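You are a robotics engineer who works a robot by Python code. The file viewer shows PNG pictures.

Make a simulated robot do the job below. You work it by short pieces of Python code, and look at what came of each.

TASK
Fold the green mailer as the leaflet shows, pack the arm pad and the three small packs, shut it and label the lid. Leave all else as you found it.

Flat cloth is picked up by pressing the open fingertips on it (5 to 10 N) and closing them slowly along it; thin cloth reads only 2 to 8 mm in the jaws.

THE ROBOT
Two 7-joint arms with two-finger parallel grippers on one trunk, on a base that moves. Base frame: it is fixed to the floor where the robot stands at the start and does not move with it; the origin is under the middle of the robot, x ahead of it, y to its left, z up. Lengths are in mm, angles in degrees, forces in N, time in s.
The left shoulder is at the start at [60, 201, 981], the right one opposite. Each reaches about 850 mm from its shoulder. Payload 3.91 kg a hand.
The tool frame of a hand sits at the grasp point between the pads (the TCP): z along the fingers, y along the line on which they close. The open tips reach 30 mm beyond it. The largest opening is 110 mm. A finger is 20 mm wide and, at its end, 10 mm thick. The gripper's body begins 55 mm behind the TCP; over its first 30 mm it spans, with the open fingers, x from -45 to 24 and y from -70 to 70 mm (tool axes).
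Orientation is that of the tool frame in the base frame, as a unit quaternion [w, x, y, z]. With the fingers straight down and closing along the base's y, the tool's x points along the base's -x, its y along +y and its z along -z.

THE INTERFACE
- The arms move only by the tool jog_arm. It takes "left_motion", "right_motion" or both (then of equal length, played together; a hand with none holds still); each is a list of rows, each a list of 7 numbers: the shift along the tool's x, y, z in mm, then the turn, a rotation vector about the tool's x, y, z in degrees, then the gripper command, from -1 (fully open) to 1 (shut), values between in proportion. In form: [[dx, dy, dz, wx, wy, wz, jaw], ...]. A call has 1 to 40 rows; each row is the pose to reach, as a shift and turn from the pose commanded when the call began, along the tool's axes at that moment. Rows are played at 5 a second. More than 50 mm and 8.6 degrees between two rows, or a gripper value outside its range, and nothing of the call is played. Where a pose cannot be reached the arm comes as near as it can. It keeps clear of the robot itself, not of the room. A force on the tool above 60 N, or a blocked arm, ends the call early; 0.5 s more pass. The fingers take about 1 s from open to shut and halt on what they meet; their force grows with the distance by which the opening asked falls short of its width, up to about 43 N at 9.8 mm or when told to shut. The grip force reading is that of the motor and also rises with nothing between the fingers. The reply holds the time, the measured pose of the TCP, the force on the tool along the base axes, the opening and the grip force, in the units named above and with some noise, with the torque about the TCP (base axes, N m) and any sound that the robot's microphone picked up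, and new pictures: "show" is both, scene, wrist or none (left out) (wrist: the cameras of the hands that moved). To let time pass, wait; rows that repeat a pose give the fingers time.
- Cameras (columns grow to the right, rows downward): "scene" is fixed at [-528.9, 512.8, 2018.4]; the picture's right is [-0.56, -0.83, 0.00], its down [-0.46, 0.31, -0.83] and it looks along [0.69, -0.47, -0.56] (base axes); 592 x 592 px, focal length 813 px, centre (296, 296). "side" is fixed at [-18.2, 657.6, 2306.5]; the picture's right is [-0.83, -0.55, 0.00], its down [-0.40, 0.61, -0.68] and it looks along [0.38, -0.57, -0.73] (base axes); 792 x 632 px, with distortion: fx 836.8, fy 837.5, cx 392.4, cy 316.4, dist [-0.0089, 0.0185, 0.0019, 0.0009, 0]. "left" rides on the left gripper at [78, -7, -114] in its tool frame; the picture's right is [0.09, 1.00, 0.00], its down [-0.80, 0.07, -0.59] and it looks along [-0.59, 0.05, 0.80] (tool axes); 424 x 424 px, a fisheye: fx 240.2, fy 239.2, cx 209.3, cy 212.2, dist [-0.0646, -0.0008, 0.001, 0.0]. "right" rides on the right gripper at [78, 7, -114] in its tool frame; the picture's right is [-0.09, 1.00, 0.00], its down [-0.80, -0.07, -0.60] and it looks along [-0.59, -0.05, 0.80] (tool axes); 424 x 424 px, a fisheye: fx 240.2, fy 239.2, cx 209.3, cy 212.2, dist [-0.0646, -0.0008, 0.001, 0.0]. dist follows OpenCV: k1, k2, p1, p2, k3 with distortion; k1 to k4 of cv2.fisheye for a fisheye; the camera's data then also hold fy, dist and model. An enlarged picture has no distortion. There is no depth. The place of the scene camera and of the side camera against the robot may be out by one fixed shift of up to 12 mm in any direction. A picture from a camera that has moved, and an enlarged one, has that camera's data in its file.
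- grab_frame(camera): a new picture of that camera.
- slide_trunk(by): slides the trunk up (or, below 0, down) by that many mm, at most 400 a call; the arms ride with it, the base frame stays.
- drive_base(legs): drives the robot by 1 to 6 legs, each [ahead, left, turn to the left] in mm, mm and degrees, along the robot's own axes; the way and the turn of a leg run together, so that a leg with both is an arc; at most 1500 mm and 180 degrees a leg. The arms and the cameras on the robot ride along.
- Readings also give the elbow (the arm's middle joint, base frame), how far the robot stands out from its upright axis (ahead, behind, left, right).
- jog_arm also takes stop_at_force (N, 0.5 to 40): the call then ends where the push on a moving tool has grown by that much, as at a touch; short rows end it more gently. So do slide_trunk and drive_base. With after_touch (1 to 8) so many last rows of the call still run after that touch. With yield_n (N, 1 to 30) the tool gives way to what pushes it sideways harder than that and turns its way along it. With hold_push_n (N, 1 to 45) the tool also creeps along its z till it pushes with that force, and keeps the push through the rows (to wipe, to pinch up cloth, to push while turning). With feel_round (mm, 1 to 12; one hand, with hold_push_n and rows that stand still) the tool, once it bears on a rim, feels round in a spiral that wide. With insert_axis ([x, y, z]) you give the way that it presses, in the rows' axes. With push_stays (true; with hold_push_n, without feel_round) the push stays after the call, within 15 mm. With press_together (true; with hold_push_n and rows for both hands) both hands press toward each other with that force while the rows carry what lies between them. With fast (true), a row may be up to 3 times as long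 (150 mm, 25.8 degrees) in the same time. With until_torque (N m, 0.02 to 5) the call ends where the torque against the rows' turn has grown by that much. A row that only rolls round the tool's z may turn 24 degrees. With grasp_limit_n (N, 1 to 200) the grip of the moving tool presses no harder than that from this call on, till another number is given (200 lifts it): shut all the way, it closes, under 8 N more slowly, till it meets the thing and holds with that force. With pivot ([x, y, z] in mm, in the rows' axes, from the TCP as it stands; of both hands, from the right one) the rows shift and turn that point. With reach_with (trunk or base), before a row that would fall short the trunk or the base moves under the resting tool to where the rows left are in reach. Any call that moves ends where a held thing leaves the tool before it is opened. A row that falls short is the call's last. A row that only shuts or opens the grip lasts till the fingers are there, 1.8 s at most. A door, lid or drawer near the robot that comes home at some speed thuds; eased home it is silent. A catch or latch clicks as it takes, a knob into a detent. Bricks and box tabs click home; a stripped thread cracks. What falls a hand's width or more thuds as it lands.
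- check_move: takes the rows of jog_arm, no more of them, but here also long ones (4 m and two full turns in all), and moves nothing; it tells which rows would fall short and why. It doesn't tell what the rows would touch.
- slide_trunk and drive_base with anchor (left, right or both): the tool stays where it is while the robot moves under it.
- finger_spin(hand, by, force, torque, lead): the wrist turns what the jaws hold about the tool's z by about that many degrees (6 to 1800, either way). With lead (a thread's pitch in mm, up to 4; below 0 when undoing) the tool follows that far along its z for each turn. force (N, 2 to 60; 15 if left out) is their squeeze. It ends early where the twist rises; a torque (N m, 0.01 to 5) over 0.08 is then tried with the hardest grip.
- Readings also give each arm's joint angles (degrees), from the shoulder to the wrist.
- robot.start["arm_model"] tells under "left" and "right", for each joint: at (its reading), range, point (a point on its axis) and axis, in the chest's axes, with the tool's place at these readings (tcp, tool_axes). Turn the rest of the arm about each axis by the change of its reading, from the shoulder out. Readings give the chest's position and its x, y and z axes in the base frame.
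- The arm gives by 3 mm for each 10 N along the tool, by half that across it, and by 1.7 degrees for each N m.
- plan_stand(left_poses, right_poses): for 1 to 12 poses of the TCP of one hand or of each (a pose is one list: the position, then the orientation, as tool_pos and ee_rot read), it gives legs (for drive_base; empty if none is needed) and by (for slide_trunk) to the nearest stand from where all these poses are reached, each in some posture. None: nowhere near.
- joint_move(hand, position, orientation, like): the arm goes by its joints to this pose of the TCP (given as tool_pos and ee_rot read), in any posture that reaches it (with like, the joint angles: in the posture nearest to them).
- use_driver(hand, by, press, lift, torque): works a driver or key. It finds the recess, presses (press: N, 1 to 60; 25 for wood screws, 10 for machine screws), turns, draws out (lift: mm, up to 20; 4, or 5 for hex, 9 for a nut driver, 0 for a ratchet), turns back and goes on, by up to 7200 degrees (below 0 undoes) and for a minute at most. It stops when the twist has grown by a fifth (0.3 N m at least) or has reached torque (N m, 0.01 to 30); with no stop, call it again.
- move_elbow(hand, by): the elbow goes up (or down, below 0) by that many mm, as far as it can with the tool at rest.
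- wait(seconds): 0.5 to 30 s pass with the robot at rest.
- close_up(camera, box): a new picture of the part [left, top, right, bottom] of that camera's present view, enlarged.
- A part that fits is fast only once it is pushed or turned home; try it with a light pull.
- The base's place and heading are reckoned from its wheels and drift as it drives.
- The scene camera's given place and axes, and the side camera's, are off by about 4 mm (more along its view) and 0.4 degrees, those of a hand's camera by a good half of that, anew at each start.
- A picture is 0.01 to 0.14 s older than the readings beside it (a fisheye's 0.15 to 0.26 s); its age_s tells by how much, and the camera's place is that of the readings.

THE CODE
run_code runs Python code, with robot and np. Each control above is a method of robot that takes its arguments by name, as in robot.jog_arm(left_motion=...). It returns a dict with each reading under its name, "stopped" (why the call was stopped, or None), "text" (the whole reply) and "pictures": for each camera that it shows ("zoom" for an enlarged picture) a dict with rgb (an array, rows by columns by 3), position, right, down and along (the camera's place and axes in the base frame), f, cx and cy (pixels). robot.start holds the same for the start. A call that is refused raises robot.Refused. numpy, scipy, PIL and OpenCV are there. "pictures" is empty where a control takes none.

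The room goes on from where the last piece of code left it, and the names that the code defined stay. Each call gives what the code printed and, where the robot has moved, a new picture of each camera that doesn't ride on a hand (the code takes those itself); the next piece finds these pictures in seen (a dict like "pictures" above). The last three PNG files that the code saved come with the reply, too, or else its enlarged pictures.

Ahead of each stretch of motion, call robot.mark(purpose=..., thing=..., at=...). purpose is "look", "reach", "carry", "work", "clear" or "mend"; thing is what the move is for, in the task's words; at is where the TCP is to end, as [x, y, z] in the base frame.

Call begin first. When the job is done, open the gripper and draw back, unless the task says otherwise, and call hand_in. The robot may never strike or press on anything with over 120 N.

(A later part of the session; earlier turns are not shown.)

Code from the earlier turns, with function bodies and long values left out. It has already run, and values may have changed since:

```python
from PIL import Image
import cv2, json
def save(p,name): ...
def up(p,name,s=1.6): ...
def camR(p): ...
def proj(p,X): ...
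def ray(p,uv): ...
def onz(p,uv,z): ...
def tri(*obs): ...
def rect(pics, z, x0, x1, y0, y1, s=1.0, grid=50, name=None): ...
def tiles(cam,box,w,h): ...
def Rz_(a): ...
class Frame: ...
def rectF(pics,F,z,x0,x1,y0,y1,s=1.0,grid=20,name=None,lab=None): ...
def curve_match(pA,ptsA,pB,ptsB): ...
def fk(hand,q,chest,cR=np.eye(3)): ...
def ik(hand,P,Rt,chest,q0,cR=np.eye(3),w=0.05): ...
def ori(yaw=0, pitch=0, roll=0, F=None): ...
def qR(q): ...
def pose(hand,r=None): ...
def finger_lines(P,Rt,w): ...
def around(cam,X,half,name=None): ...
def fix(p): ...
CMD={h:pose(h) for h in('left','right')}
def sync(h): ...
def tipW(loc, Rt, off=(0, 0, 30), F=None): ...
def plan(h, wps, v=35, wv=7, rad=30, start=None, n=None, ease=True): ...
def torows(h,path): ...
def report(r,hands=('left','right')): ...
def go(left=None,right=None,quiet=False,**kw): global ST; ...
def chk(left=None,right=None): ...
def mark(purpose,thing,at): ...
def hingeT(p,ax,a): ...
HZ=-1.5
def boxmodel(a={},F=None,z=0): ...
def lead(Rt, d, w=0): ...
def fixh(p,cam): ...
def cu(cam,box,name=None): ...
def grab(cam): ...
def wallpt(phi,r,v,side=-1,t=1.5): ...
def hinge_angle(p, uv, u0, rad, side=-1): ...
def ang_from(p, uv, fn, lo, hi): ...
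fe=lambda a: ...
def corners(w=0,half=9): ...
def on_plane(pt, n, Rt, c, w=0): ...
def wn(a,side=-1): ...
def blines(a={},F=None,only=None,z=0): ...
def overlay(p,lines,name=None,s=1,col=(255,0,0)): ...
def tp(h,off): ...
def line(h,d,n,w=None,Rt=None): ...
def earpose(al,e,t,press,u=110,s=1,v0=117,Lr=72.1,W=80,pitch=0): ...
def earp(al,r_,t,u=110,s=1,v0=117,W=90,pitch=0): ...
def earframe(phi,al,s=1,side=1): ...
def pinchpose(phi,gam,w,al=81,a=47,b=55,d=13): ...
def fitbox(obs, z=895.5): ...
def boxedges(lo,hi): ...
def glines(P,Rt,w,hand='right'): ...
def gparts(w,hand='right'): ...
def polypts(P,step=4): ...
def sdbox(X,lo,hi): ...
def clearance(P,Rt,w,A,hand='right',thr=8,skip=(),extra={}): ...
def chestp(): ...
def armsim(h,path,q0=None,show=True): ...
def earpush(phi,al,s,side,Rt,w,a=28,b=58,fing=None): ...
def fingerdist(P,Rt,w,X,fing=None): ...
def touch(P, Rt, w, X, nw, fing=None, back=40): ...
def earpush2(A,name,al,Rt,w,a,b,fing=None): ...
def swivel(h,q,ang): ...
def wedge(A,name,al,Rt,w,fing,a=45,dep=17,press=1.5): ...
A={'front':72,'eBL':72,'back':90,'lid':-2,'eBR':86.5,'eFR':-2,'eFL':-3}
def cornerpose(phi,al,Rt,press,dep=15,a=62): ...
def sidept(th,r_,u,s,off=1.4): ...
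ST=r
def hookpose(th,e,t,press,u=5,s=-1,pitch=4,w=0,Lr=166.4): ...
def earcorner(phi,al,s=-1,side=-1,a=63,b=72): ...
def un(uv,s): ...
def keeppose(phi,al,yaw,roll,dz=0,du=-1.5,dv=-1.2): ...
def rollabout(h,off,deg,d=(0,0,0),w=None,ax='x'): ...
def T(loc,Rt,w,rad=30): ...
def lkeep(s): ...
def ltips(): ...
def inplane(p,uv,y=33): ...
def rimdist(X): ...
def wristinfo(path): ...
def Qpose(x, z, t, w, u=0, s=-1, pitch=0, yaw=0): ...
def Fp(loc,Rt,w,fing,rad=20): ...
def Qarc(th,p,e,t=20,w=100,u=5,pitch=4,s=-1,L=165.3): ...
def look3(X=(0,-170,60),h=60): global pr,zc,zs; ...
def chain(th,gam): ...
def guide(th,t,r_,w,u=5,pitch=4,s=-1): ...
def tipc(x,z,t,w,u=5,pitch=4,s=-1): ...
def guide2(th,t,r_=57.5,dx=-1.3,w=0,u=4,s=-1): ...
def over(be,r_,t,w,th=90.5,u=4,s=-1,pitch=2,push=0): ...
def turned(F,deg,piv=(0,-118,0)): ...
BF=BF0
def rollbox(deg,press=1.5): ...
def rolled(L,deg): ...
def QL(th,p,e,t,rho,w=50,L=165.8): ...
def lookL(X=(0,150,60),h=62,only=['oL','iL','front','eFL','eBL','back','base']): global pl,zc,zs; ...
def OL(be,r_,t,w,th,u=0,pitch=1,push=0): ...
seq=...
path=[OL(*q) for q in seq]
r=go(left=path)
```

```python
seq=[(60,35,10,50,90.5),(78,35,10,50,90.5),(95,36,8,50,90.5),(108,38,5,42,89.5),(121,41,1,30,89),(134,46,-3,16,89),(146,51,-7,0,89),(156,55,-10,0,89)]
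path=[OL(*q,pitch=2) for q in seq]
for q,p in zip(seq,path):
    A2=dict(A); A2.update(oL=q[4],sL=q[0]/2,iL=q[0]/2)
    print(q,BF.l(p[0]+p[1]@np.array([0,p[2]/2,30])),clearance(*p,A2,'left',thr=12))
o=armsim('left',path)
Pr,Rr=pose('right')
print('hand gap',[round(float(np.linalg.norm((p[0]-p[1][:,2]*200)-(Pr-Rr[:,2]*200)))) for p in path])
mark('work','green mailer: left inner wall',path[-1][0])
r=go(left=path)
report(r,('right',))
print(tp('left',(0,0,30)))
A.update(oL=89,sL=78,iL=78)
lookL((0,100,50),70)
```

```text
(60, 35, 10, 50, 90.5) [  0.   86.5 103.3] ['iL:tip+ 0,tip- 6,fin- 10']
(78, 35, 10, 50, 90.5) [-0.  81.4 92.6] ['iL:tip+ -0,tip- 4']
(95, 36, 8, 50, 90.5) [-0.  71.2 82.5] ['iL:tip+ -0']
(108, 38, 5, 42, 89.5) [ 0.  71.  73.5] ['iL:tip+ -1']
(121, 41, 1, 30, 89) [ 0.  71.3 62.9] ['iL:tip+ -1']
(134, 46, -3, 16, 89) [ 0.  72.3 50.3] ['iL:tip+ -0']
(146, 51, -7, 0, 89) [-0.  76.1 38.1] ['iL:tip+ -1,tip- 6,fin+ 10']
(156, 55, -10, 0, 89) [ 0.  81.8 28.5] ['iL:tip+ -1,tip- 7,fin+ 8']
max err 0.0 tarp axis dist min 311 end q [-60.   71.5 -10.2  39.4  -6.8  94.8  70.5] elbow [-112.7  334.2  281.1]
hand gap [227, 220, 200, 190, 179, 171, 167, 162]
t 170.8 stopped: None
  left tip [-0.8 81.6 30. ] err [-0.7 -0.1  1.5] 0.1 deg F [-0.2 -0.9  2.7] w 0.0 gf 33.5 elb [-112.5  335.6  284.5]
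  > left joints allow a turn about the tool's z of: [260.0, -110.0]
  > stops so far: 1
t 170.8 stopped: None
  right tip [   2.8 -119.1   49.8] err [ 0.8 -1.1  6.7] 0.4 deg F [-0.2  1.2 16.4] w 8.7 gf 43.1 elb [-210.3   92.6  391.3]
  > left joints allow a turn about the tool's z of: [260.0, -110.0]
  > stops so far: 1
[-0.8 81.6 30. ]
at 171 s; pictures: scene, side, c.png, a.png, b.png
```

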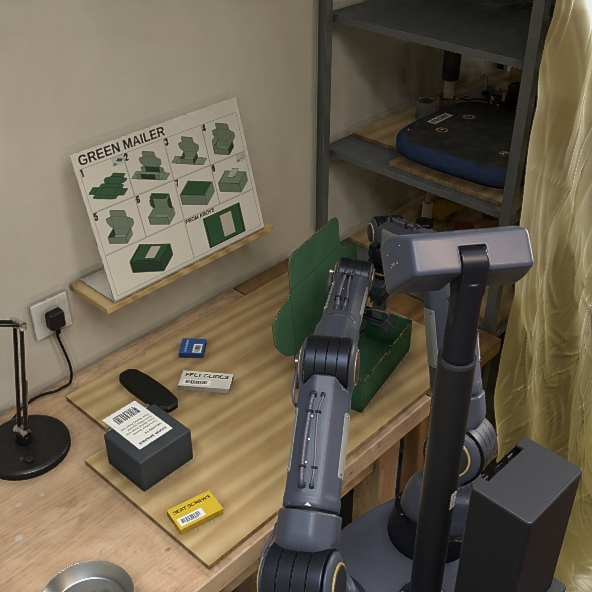

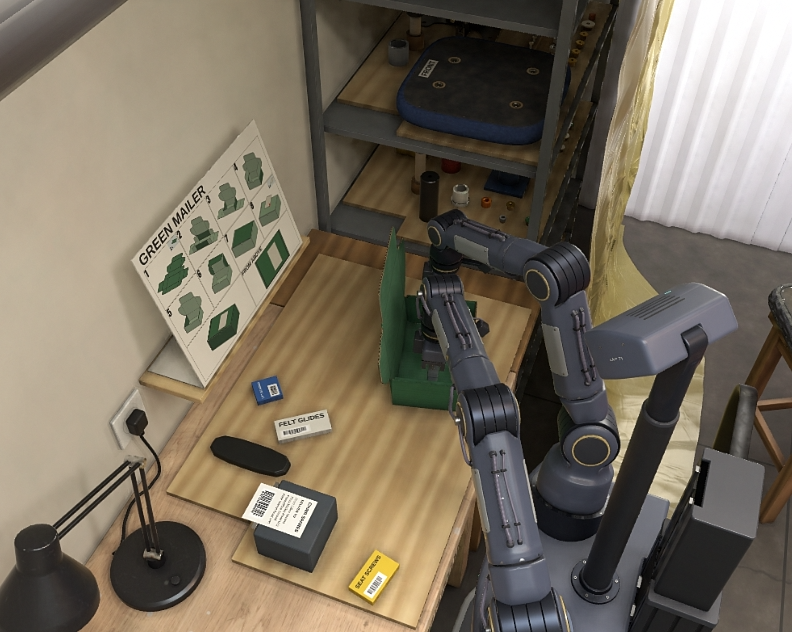

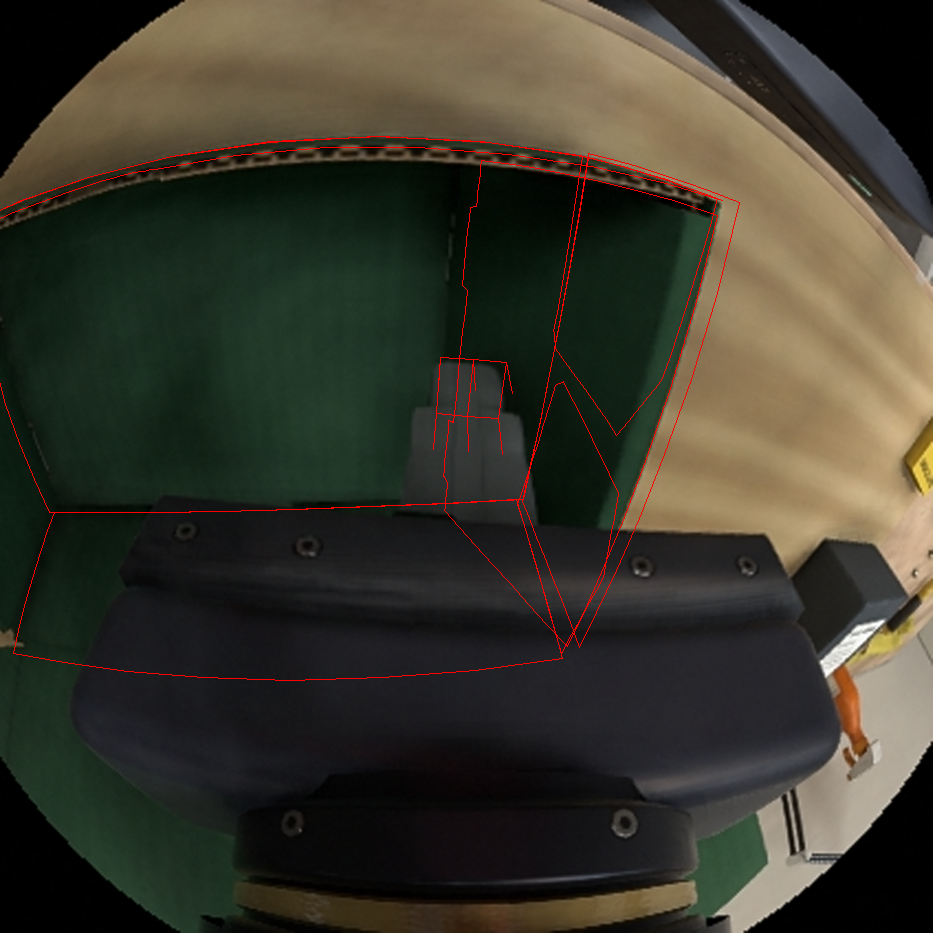

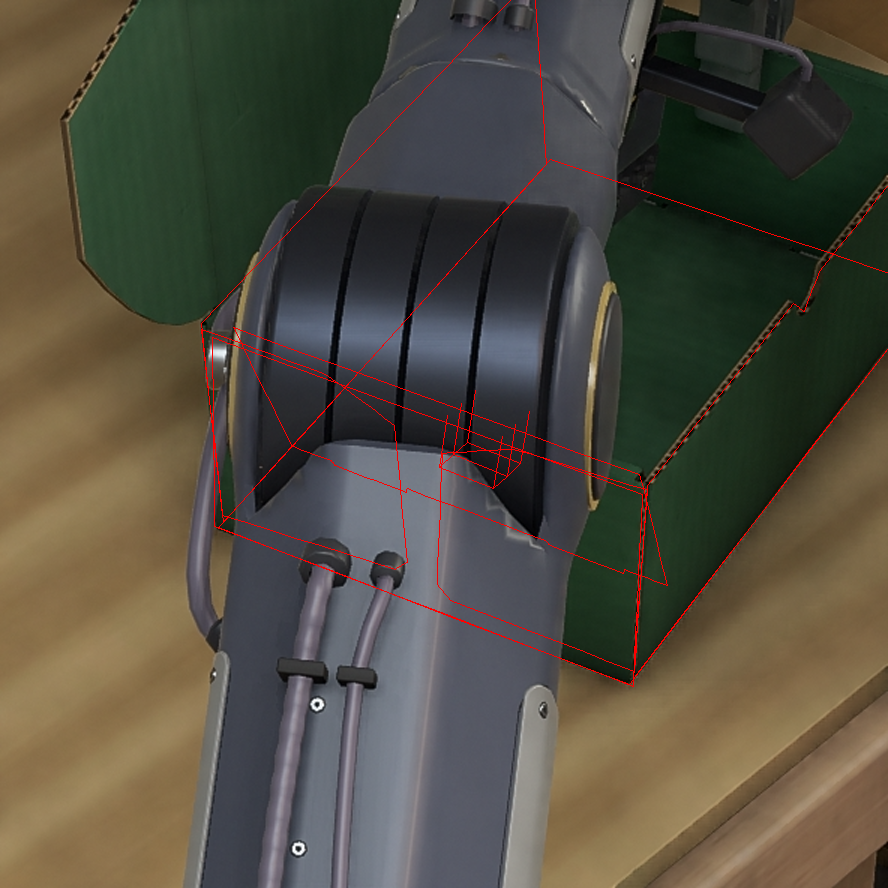

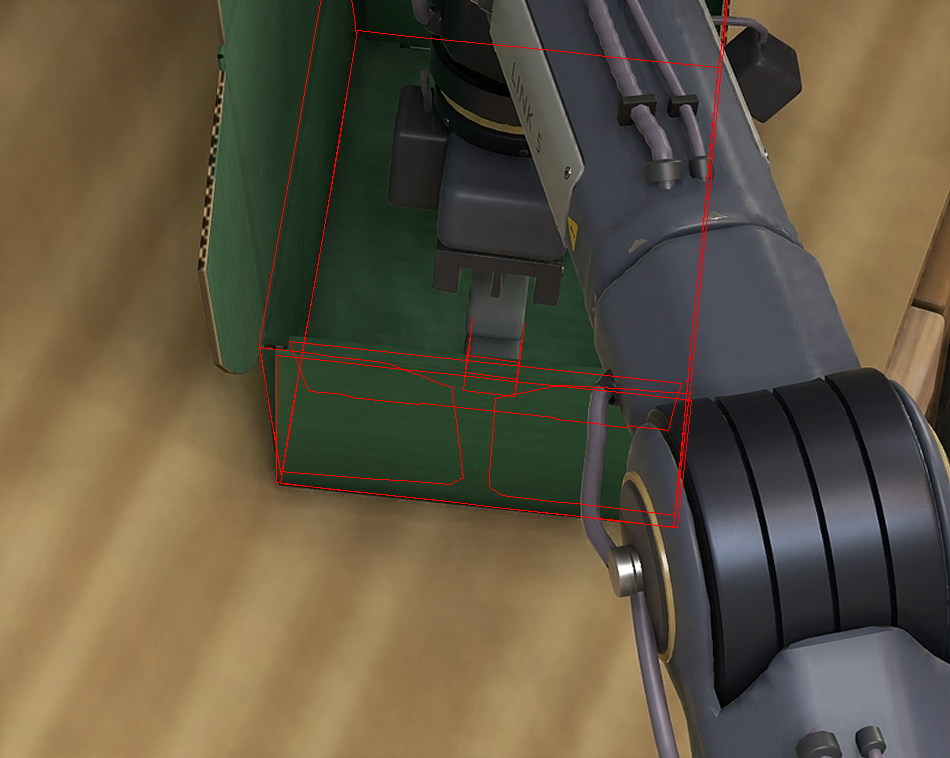

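```python
QP=lambda x,z,t=-12.5:Qpose(x,z,t,0,0,s=1,pitch=2)
Rh0=CMD['right']
def Rsh(dv,dz=0): return (Rh0[0]+BF.R@np.array([0,dv,dz]),Rh0[1],0)
pathL=[QP(87,26.5,-11.5),QP(92,26),QP(97,26.5),QP(101,27.5),QP(105,28.5),QP(108,29.5)]
pathR=[Rsh(0),Rsh(0),Rsh(-.7),Rsh(-1.4),Rsh(-2),Rsh(-2.5)]
mark('work','green mailer: left inner wall tabs',pathL[-1][0])
r=go(left=pathL,right=pathR)
A.update(oL=89.5,sL=88,iL=88)
lookL((0,100,50),70)
```

```text
t 172.4 stopped: None
  left tip [  0.1 103.   31.2] err [ 0.  -4.3  1.8] 1.4 deg F [  1.3 -13.6  -1.4] w 0.0 gf 33.0 elb [-115.9  350.   302.4]
  right tip [   3.  -116.9   49.9] err [0.9 3.4 6.8] 1.0 deg F [-2.9 10.6 16.9] w 8.7 gf 43.1 elb [-209.8   95.1  388.2]
  > left joints allow a turn about the tool's z of: [260.0, -110.0]
  > right joints allow a turn about the tool's z of: [160.0, -130.0]
  > stops so far: 1
at 173 s; pictures: scene, side, c.png, a.png, b.png
```

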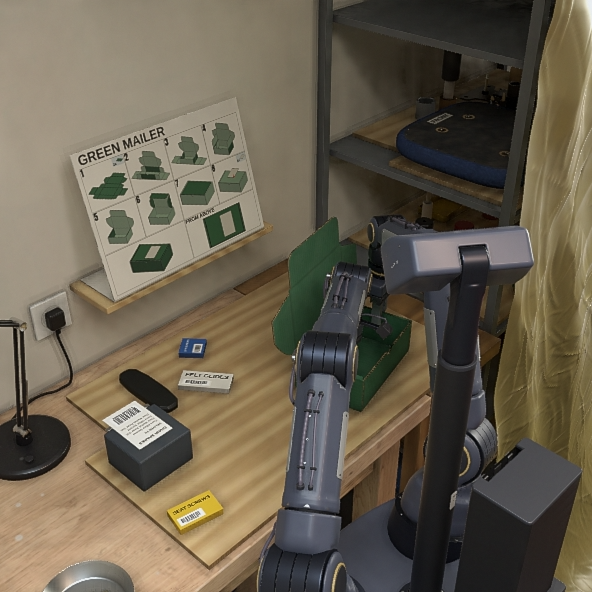

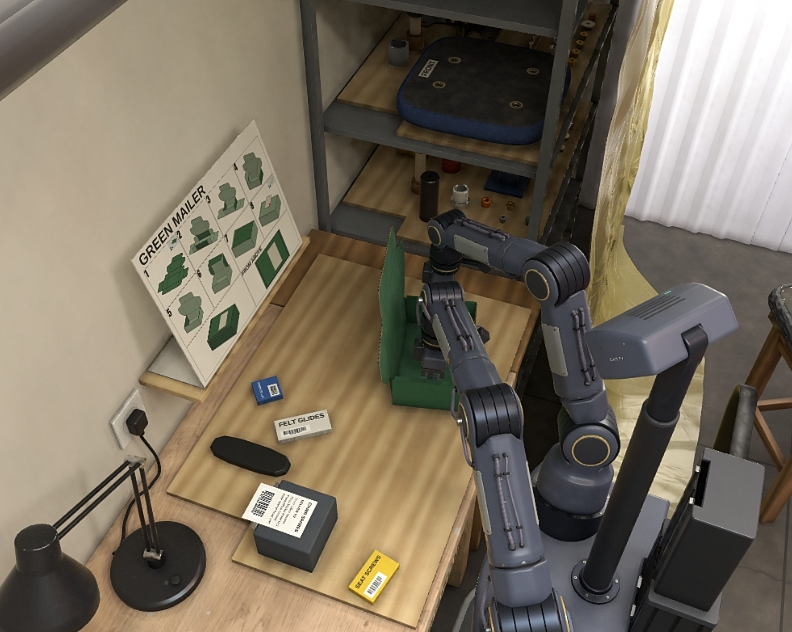

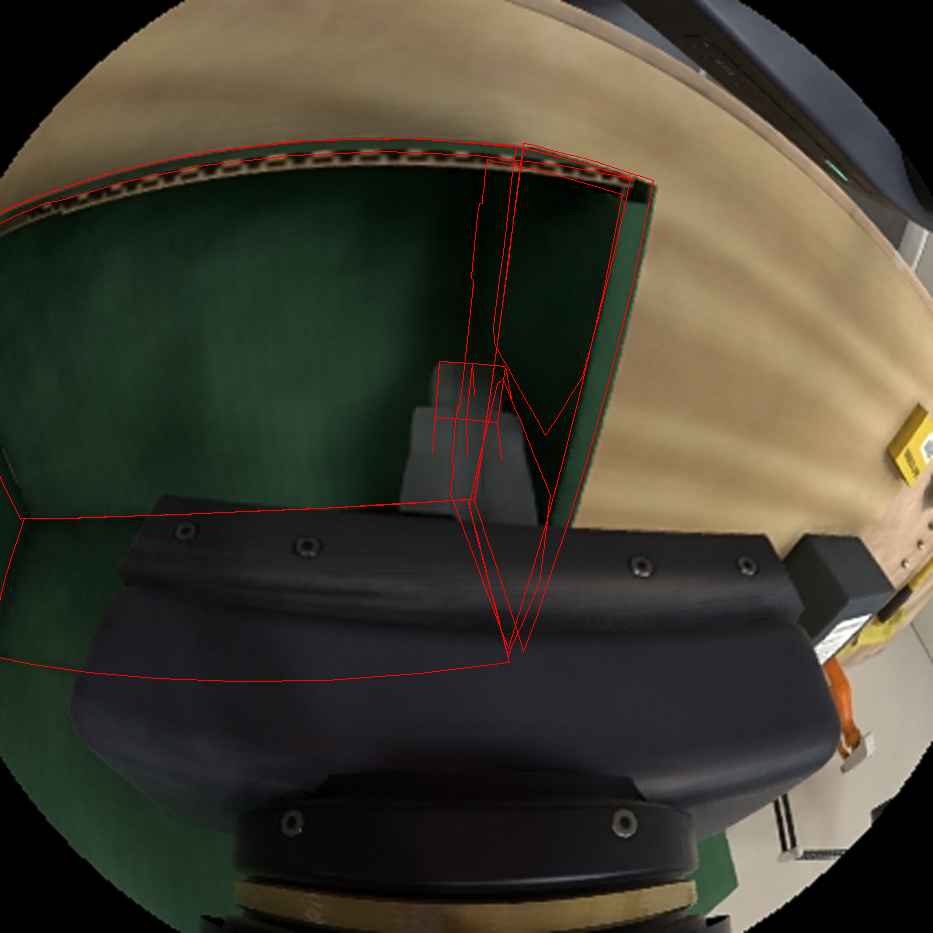

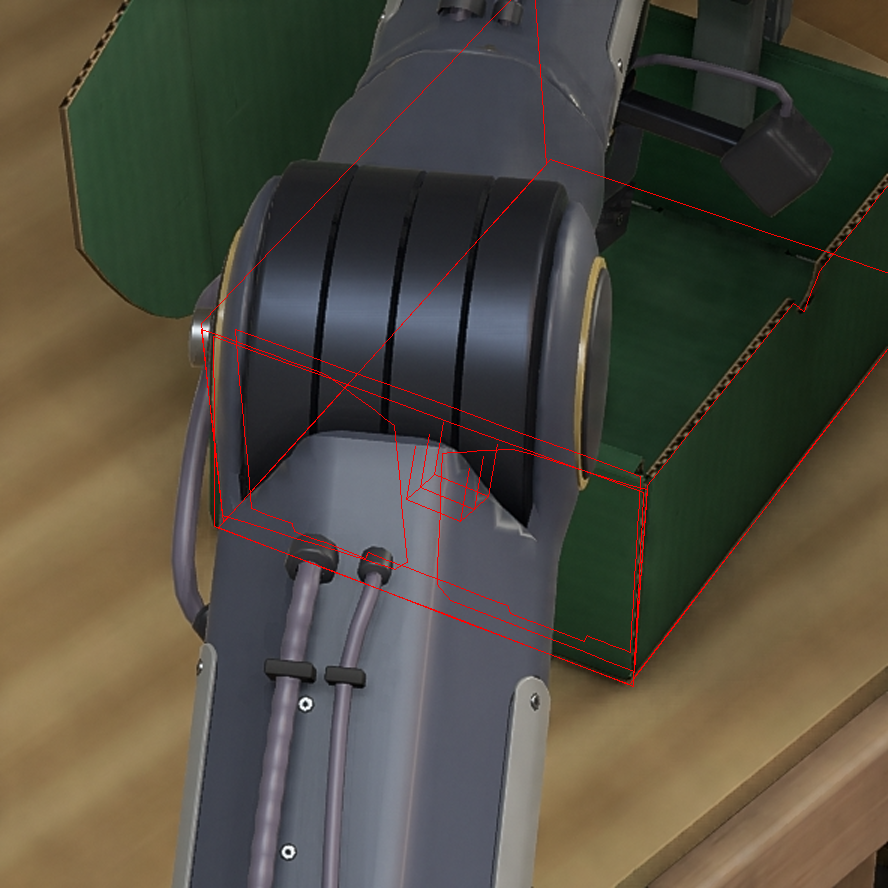

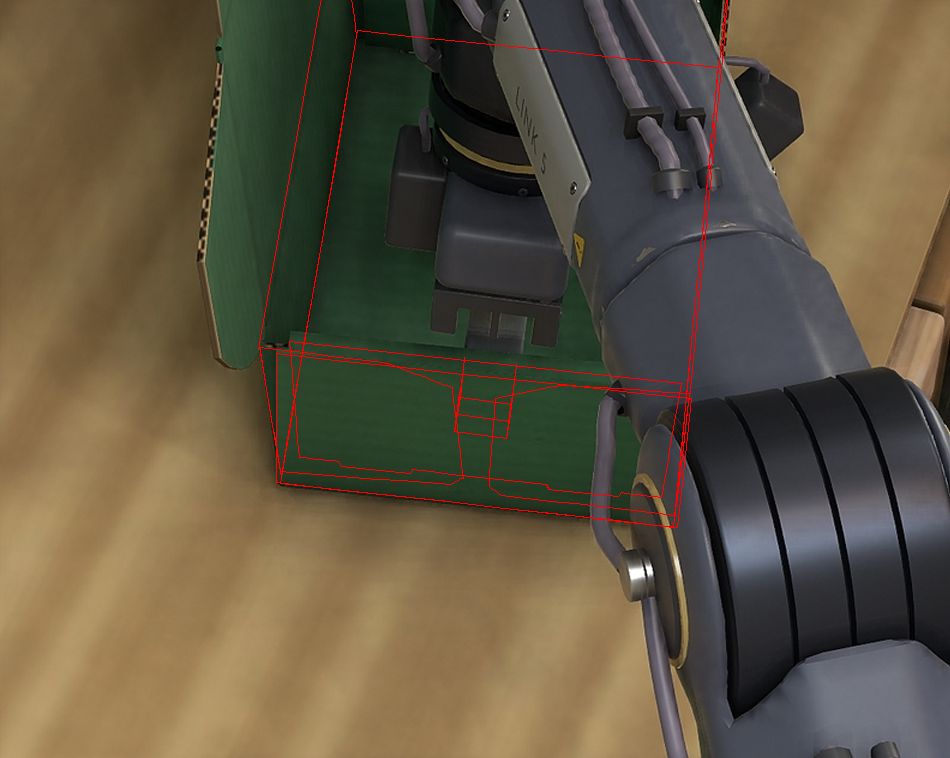

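```python
pathL=[QP(111,29.5),QP(114,29.3),QP(115.5,28),QP(115.5,26),QP(115,24)]
pathR=[Rsh(-3.2),Rsh(-4),Rsh(-4.5),Rsh(-4.5),Rsh(-4.5)]
mark('work','green mailer: left inner wall tabs',pathL[-1][0])
r=go(left=pathL,right=pathR)
A.update(oL=89.5,sL=90,iL=90.5)
lookL((0,100,50),70)
```

```text
t 174.1 stopped: None
  left tip [ -1.4 108.1  27.9] err [-1.7 -6.2  4. ] 1.6 deg F [  1.5 -25.2   2.6] w 0.0 gf 32.6 elb [-113.5  355.7  309.2]
  right tip [   3.3 -116.1   50. ] err [1.2 6.3 6.9] 0.8 deg F [-5.2 22.  21. ] w 8.7 gf 42.9 elb [-211.1   95.8  388. ]
  > left joints allow a turn about the tool's z of: [260.0, -120.0]
  > right joints allow a turn about the tool's z of: [160.0, -130.0]
  > stops so far: 1
at 174 s; pictures: scene, side, c.png, a.png, b.png
```

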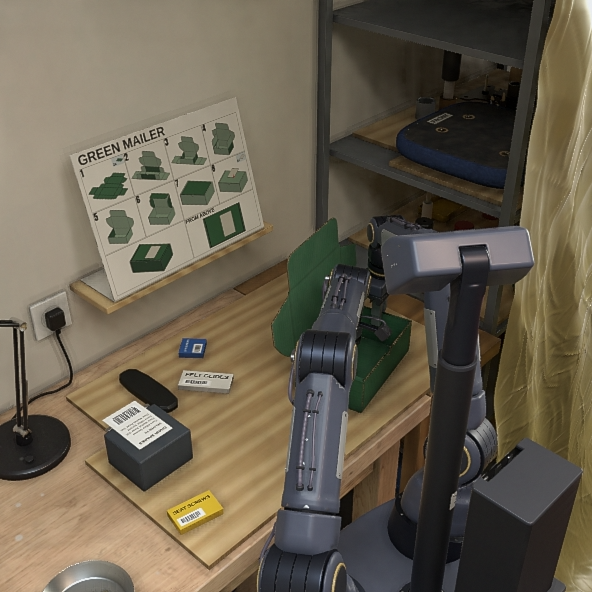

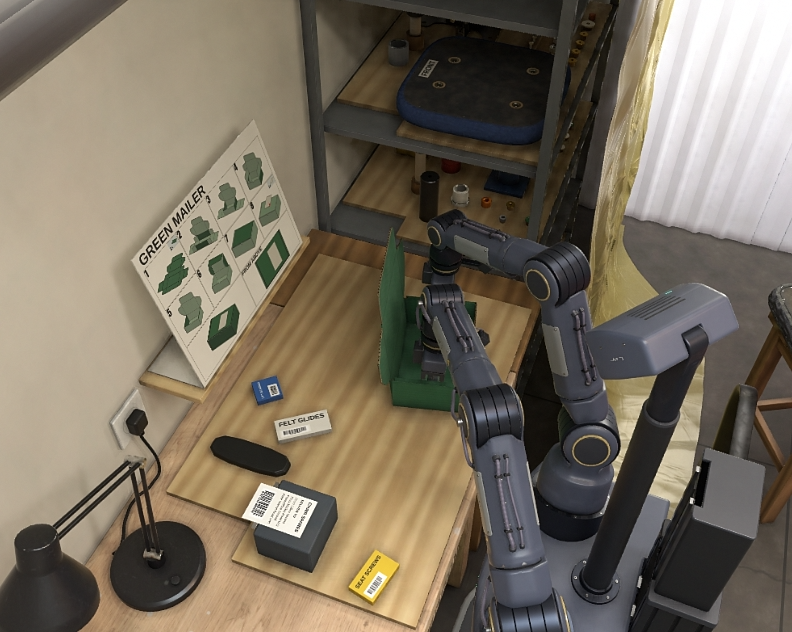

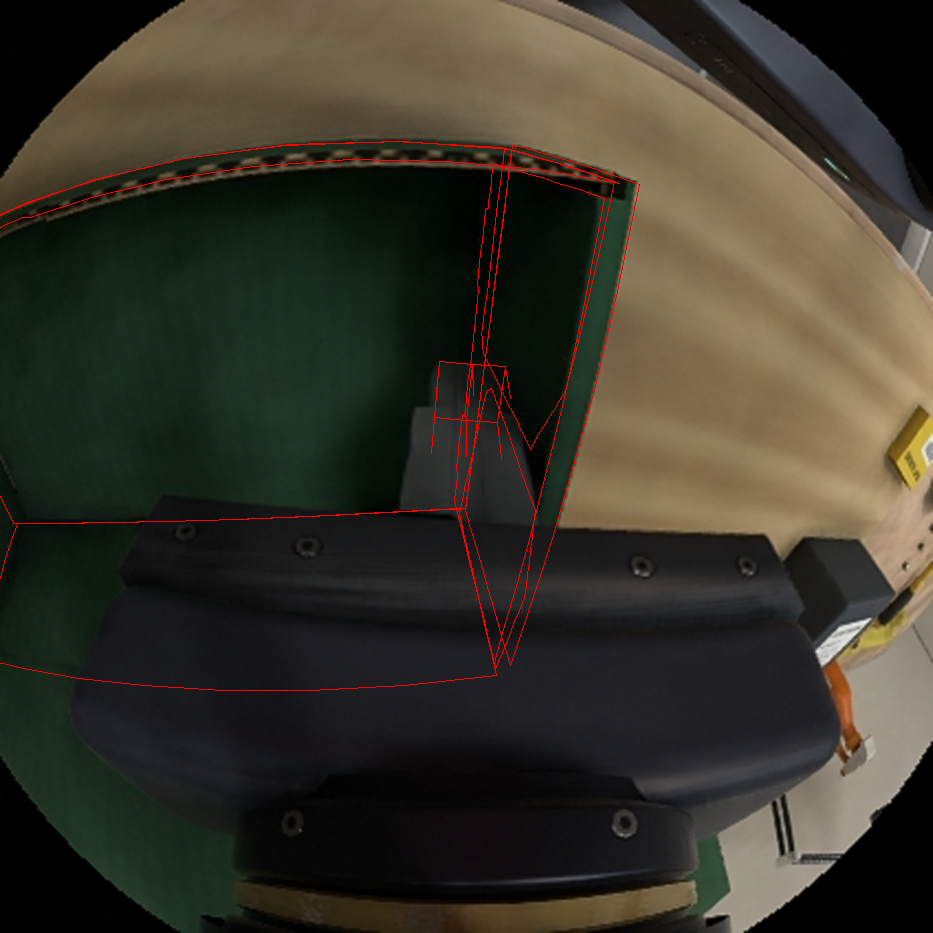

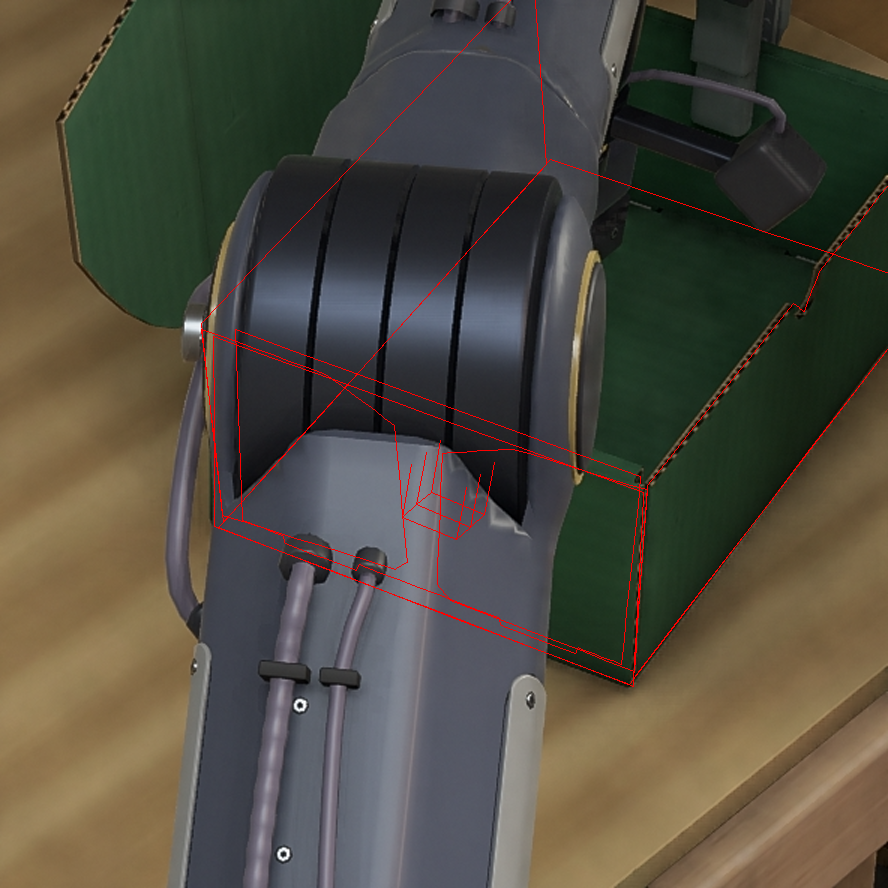

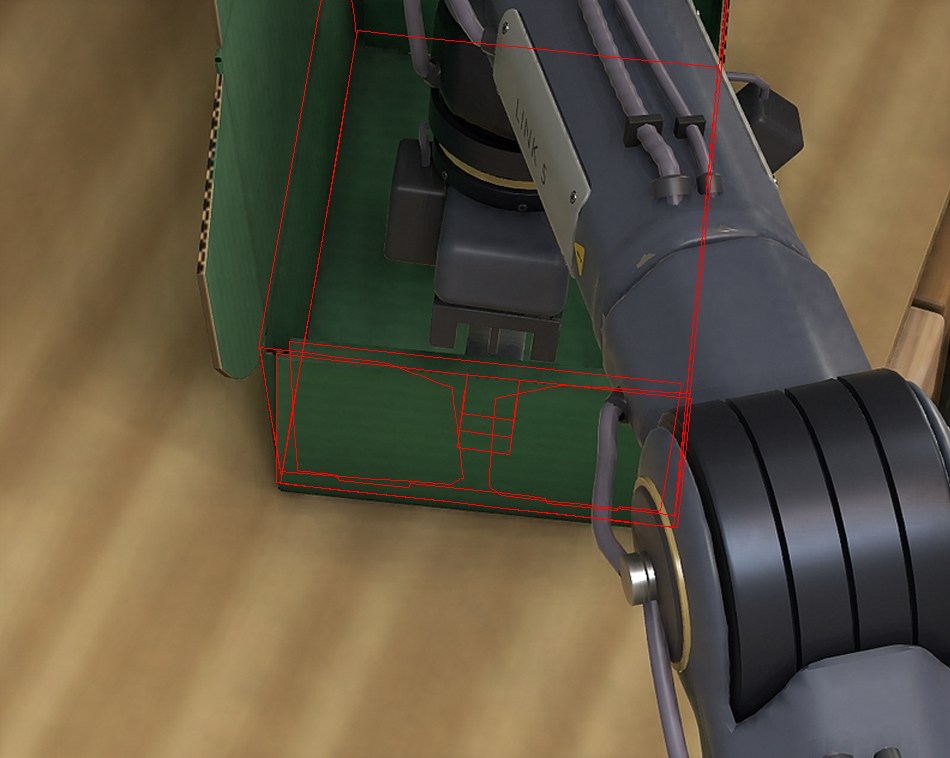

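```python
def bright(p,name,g=0.5,s=1):
    im=(255*np.clip(p['rgb']/255.*1.6,0,1)**g).astype(np.uint8)
    if s!=1: im=cv2.resize(im,None,fx=s,fy=s,interpolation=cv2.INTER_CUBIC)
    Image.fromarray(im).save(name); q=dict(p); q['rgb']=im; return q
pr=grab('right'); bright(pr,'a.png',0.6,2.2)
z1=around('right',BF.w((-20,114,20)),45); bright(z1,'b.png',0.55,2)
z2=around('left',BF.w((-35,114,10)),55); bright(z2,'c.png',0.5,2)
print(z1['rgb'].shape)
```

```text
(424, 424, 3)
at 174 s; pictures: a.png, b.png, c.png
```

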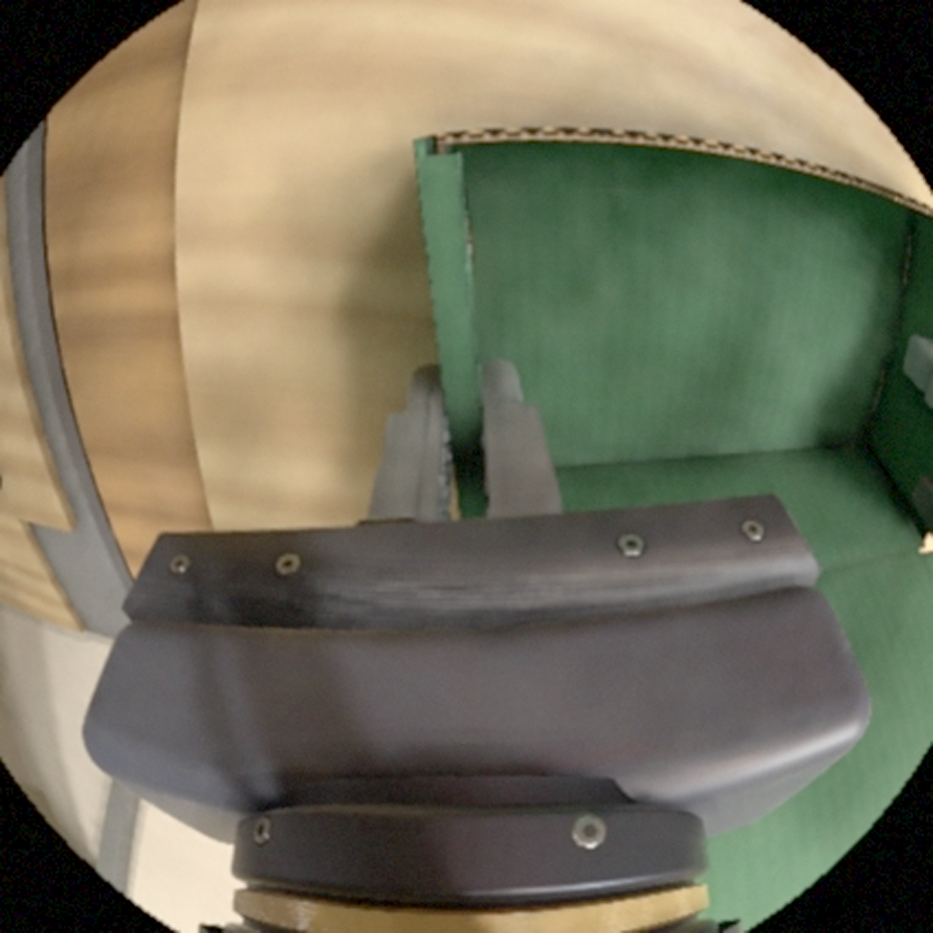

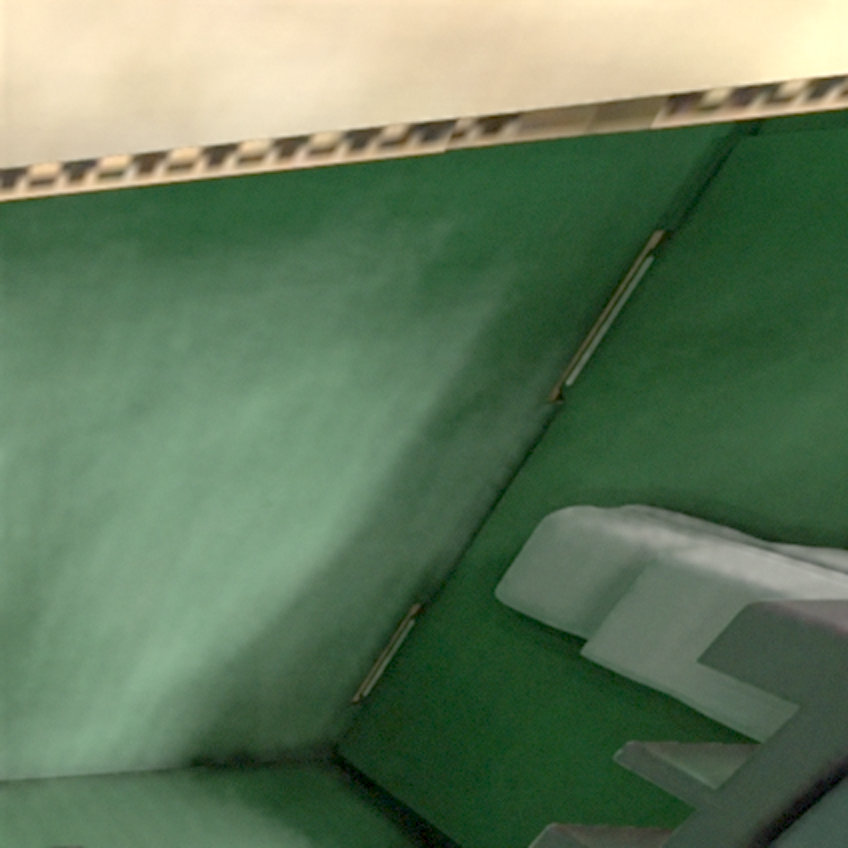

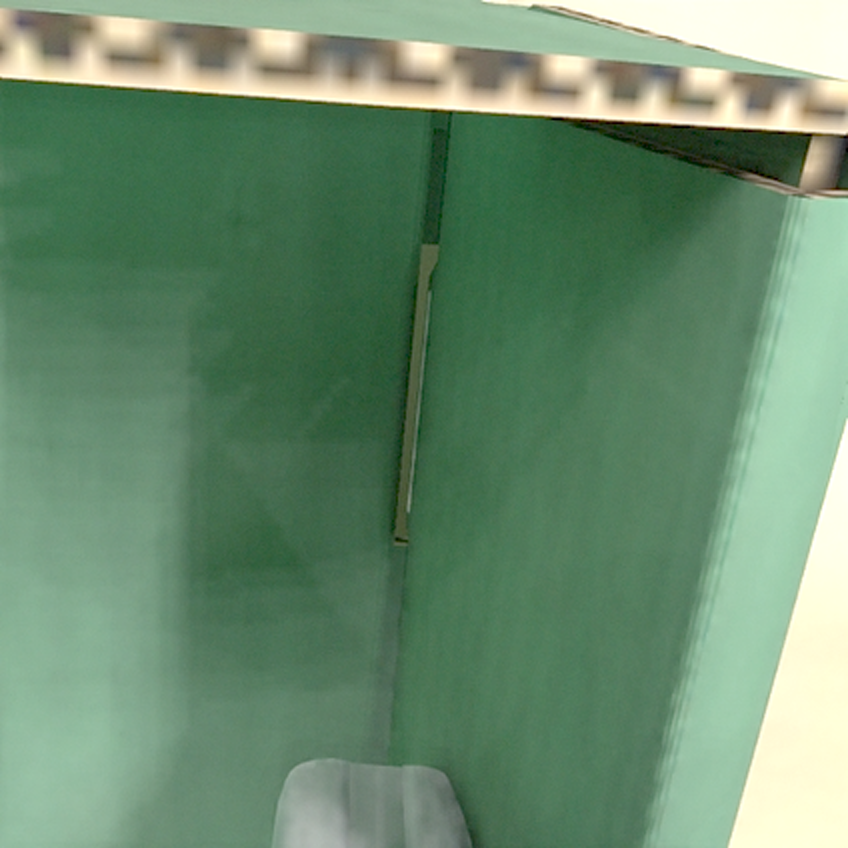

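```python
pathL=[QP(114.3,22.5),QP(113.5,21),QP(113,19.5)]
pathR=[Rsh(-4.2),Rsh(-3.8),Rsh(-3.5)]
mark('work','green mailer: left inner wall tabs',pathL[-1][0])
r=go(left=pathL,right=pathR)
z1=around('right',BF.w((-20,114,20)),45); bright(z1,'b.png',0.55,2)
z2=around('left',BF.w((-35,114,10)),55); bright(z2,'c.png',0.5,2)
zc=around('scene',BF.w((-60,100,60)),45); overlay(zc,blines(A,z=HZ,only=['oL','iL','front']),'a.png',1.5);
```

```text
t 174.8 stopped: None
  left tip [ -0.5 106.8  26.6] err [-0.8 -5.6  7.2] 1.4 deg F [ -1.9 -18.5  10.4] w 0.0 gf 33.0 elb [-117.6  349.3  303.8]
  right tip [   3.4 -115.8   50. ] err [1.2 5.6 6.9] 0.8 deg F [-3.1 17.6 17.3] w 8.7 gf 43.0 elb [-211.1   95.8  388. ]
  > left joints allow a turn about the tool's z of: [260.0, -120.0]
  > right joints allow a turn about the tool's z of: [160.0, -130.0]
  > stops so far: 1
at 175 s; pictures: scene, side, b.png, c.png, a.png
```

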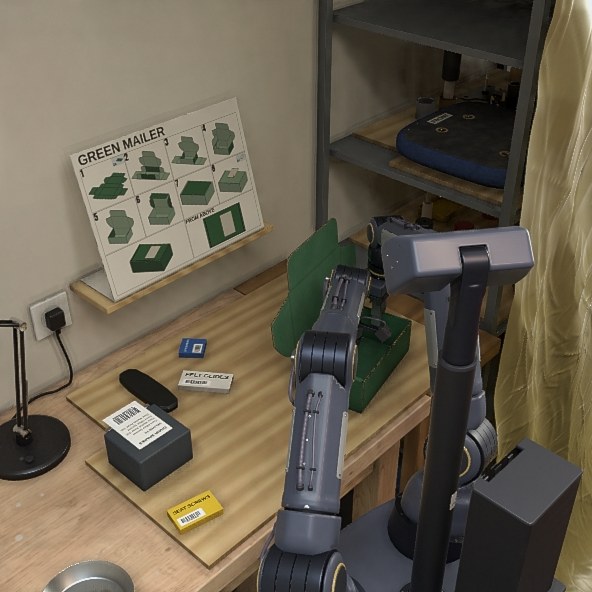

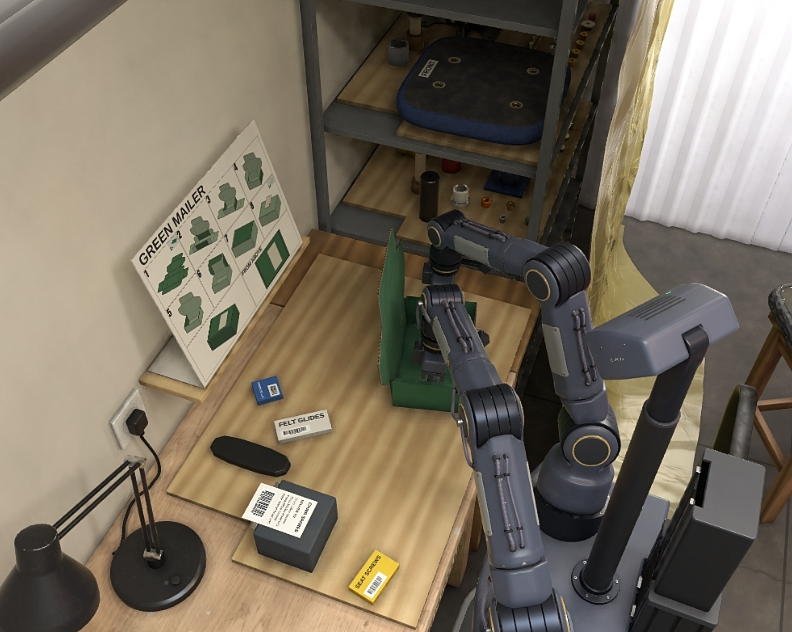

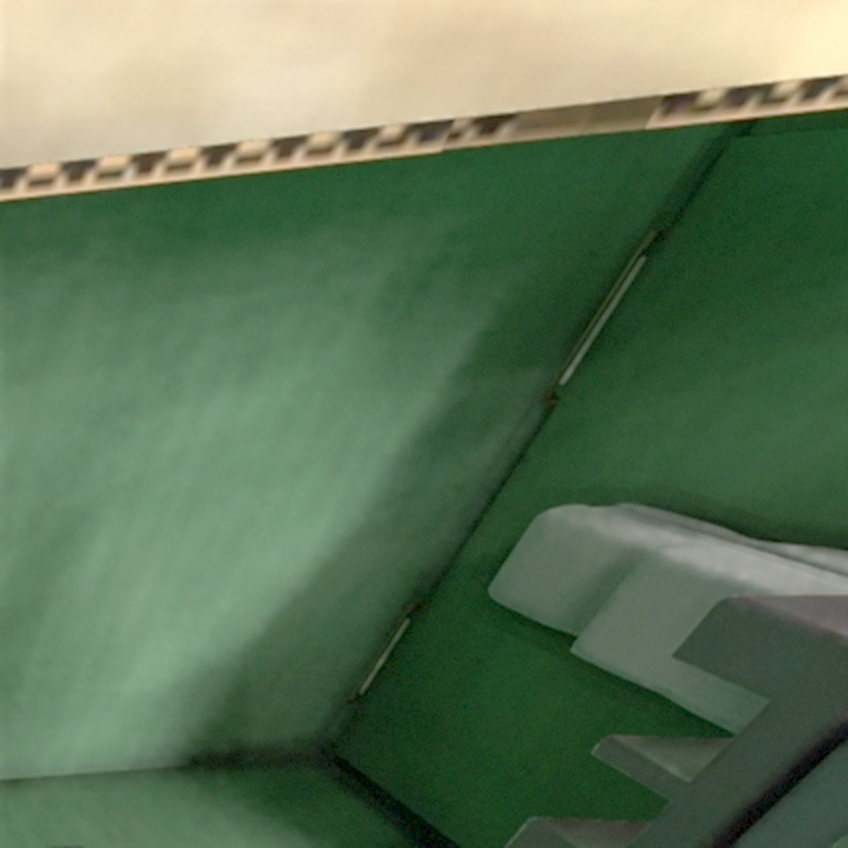

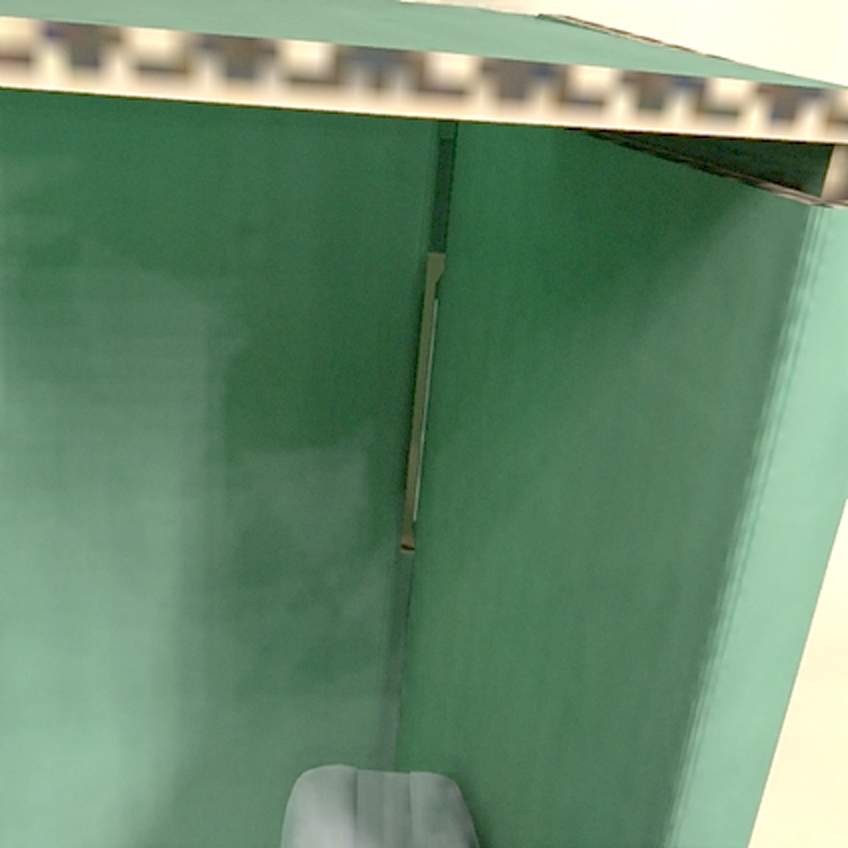

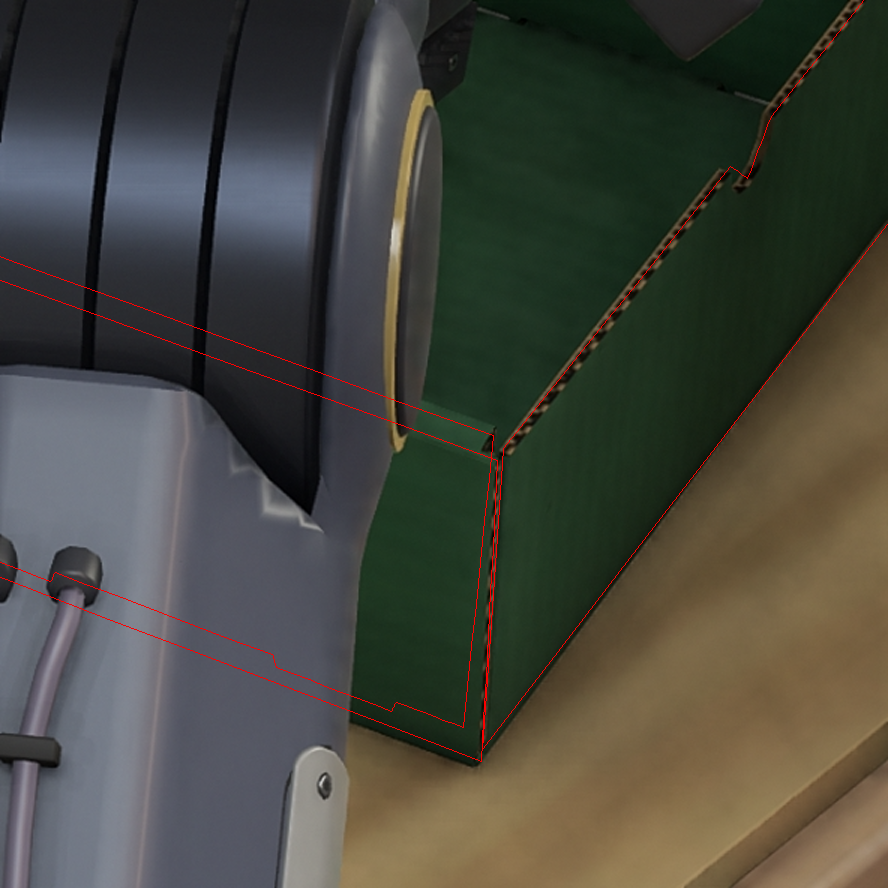

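```python
z1=around('right',BF.w((-40,116,2)),16); bright(z1,'a.png',0.55,2)
z2=around('left',BF.w((-40,-109,2)),16); bright(z2,'b.png',0.55,2)
z3=around('right',BF.w((40,116,2)),16); bright(z3,'c.png',0.55,2)
print(BF.l(z1['position']),BF.l(z2['position']),z1['f'],z2['f'])
```

```text
[ -79.8 -110.9  191.3] [-82.9  72.1 162.3] 726.7 923.5
at 175 s; pictures: a.png, b.png, c.png
```

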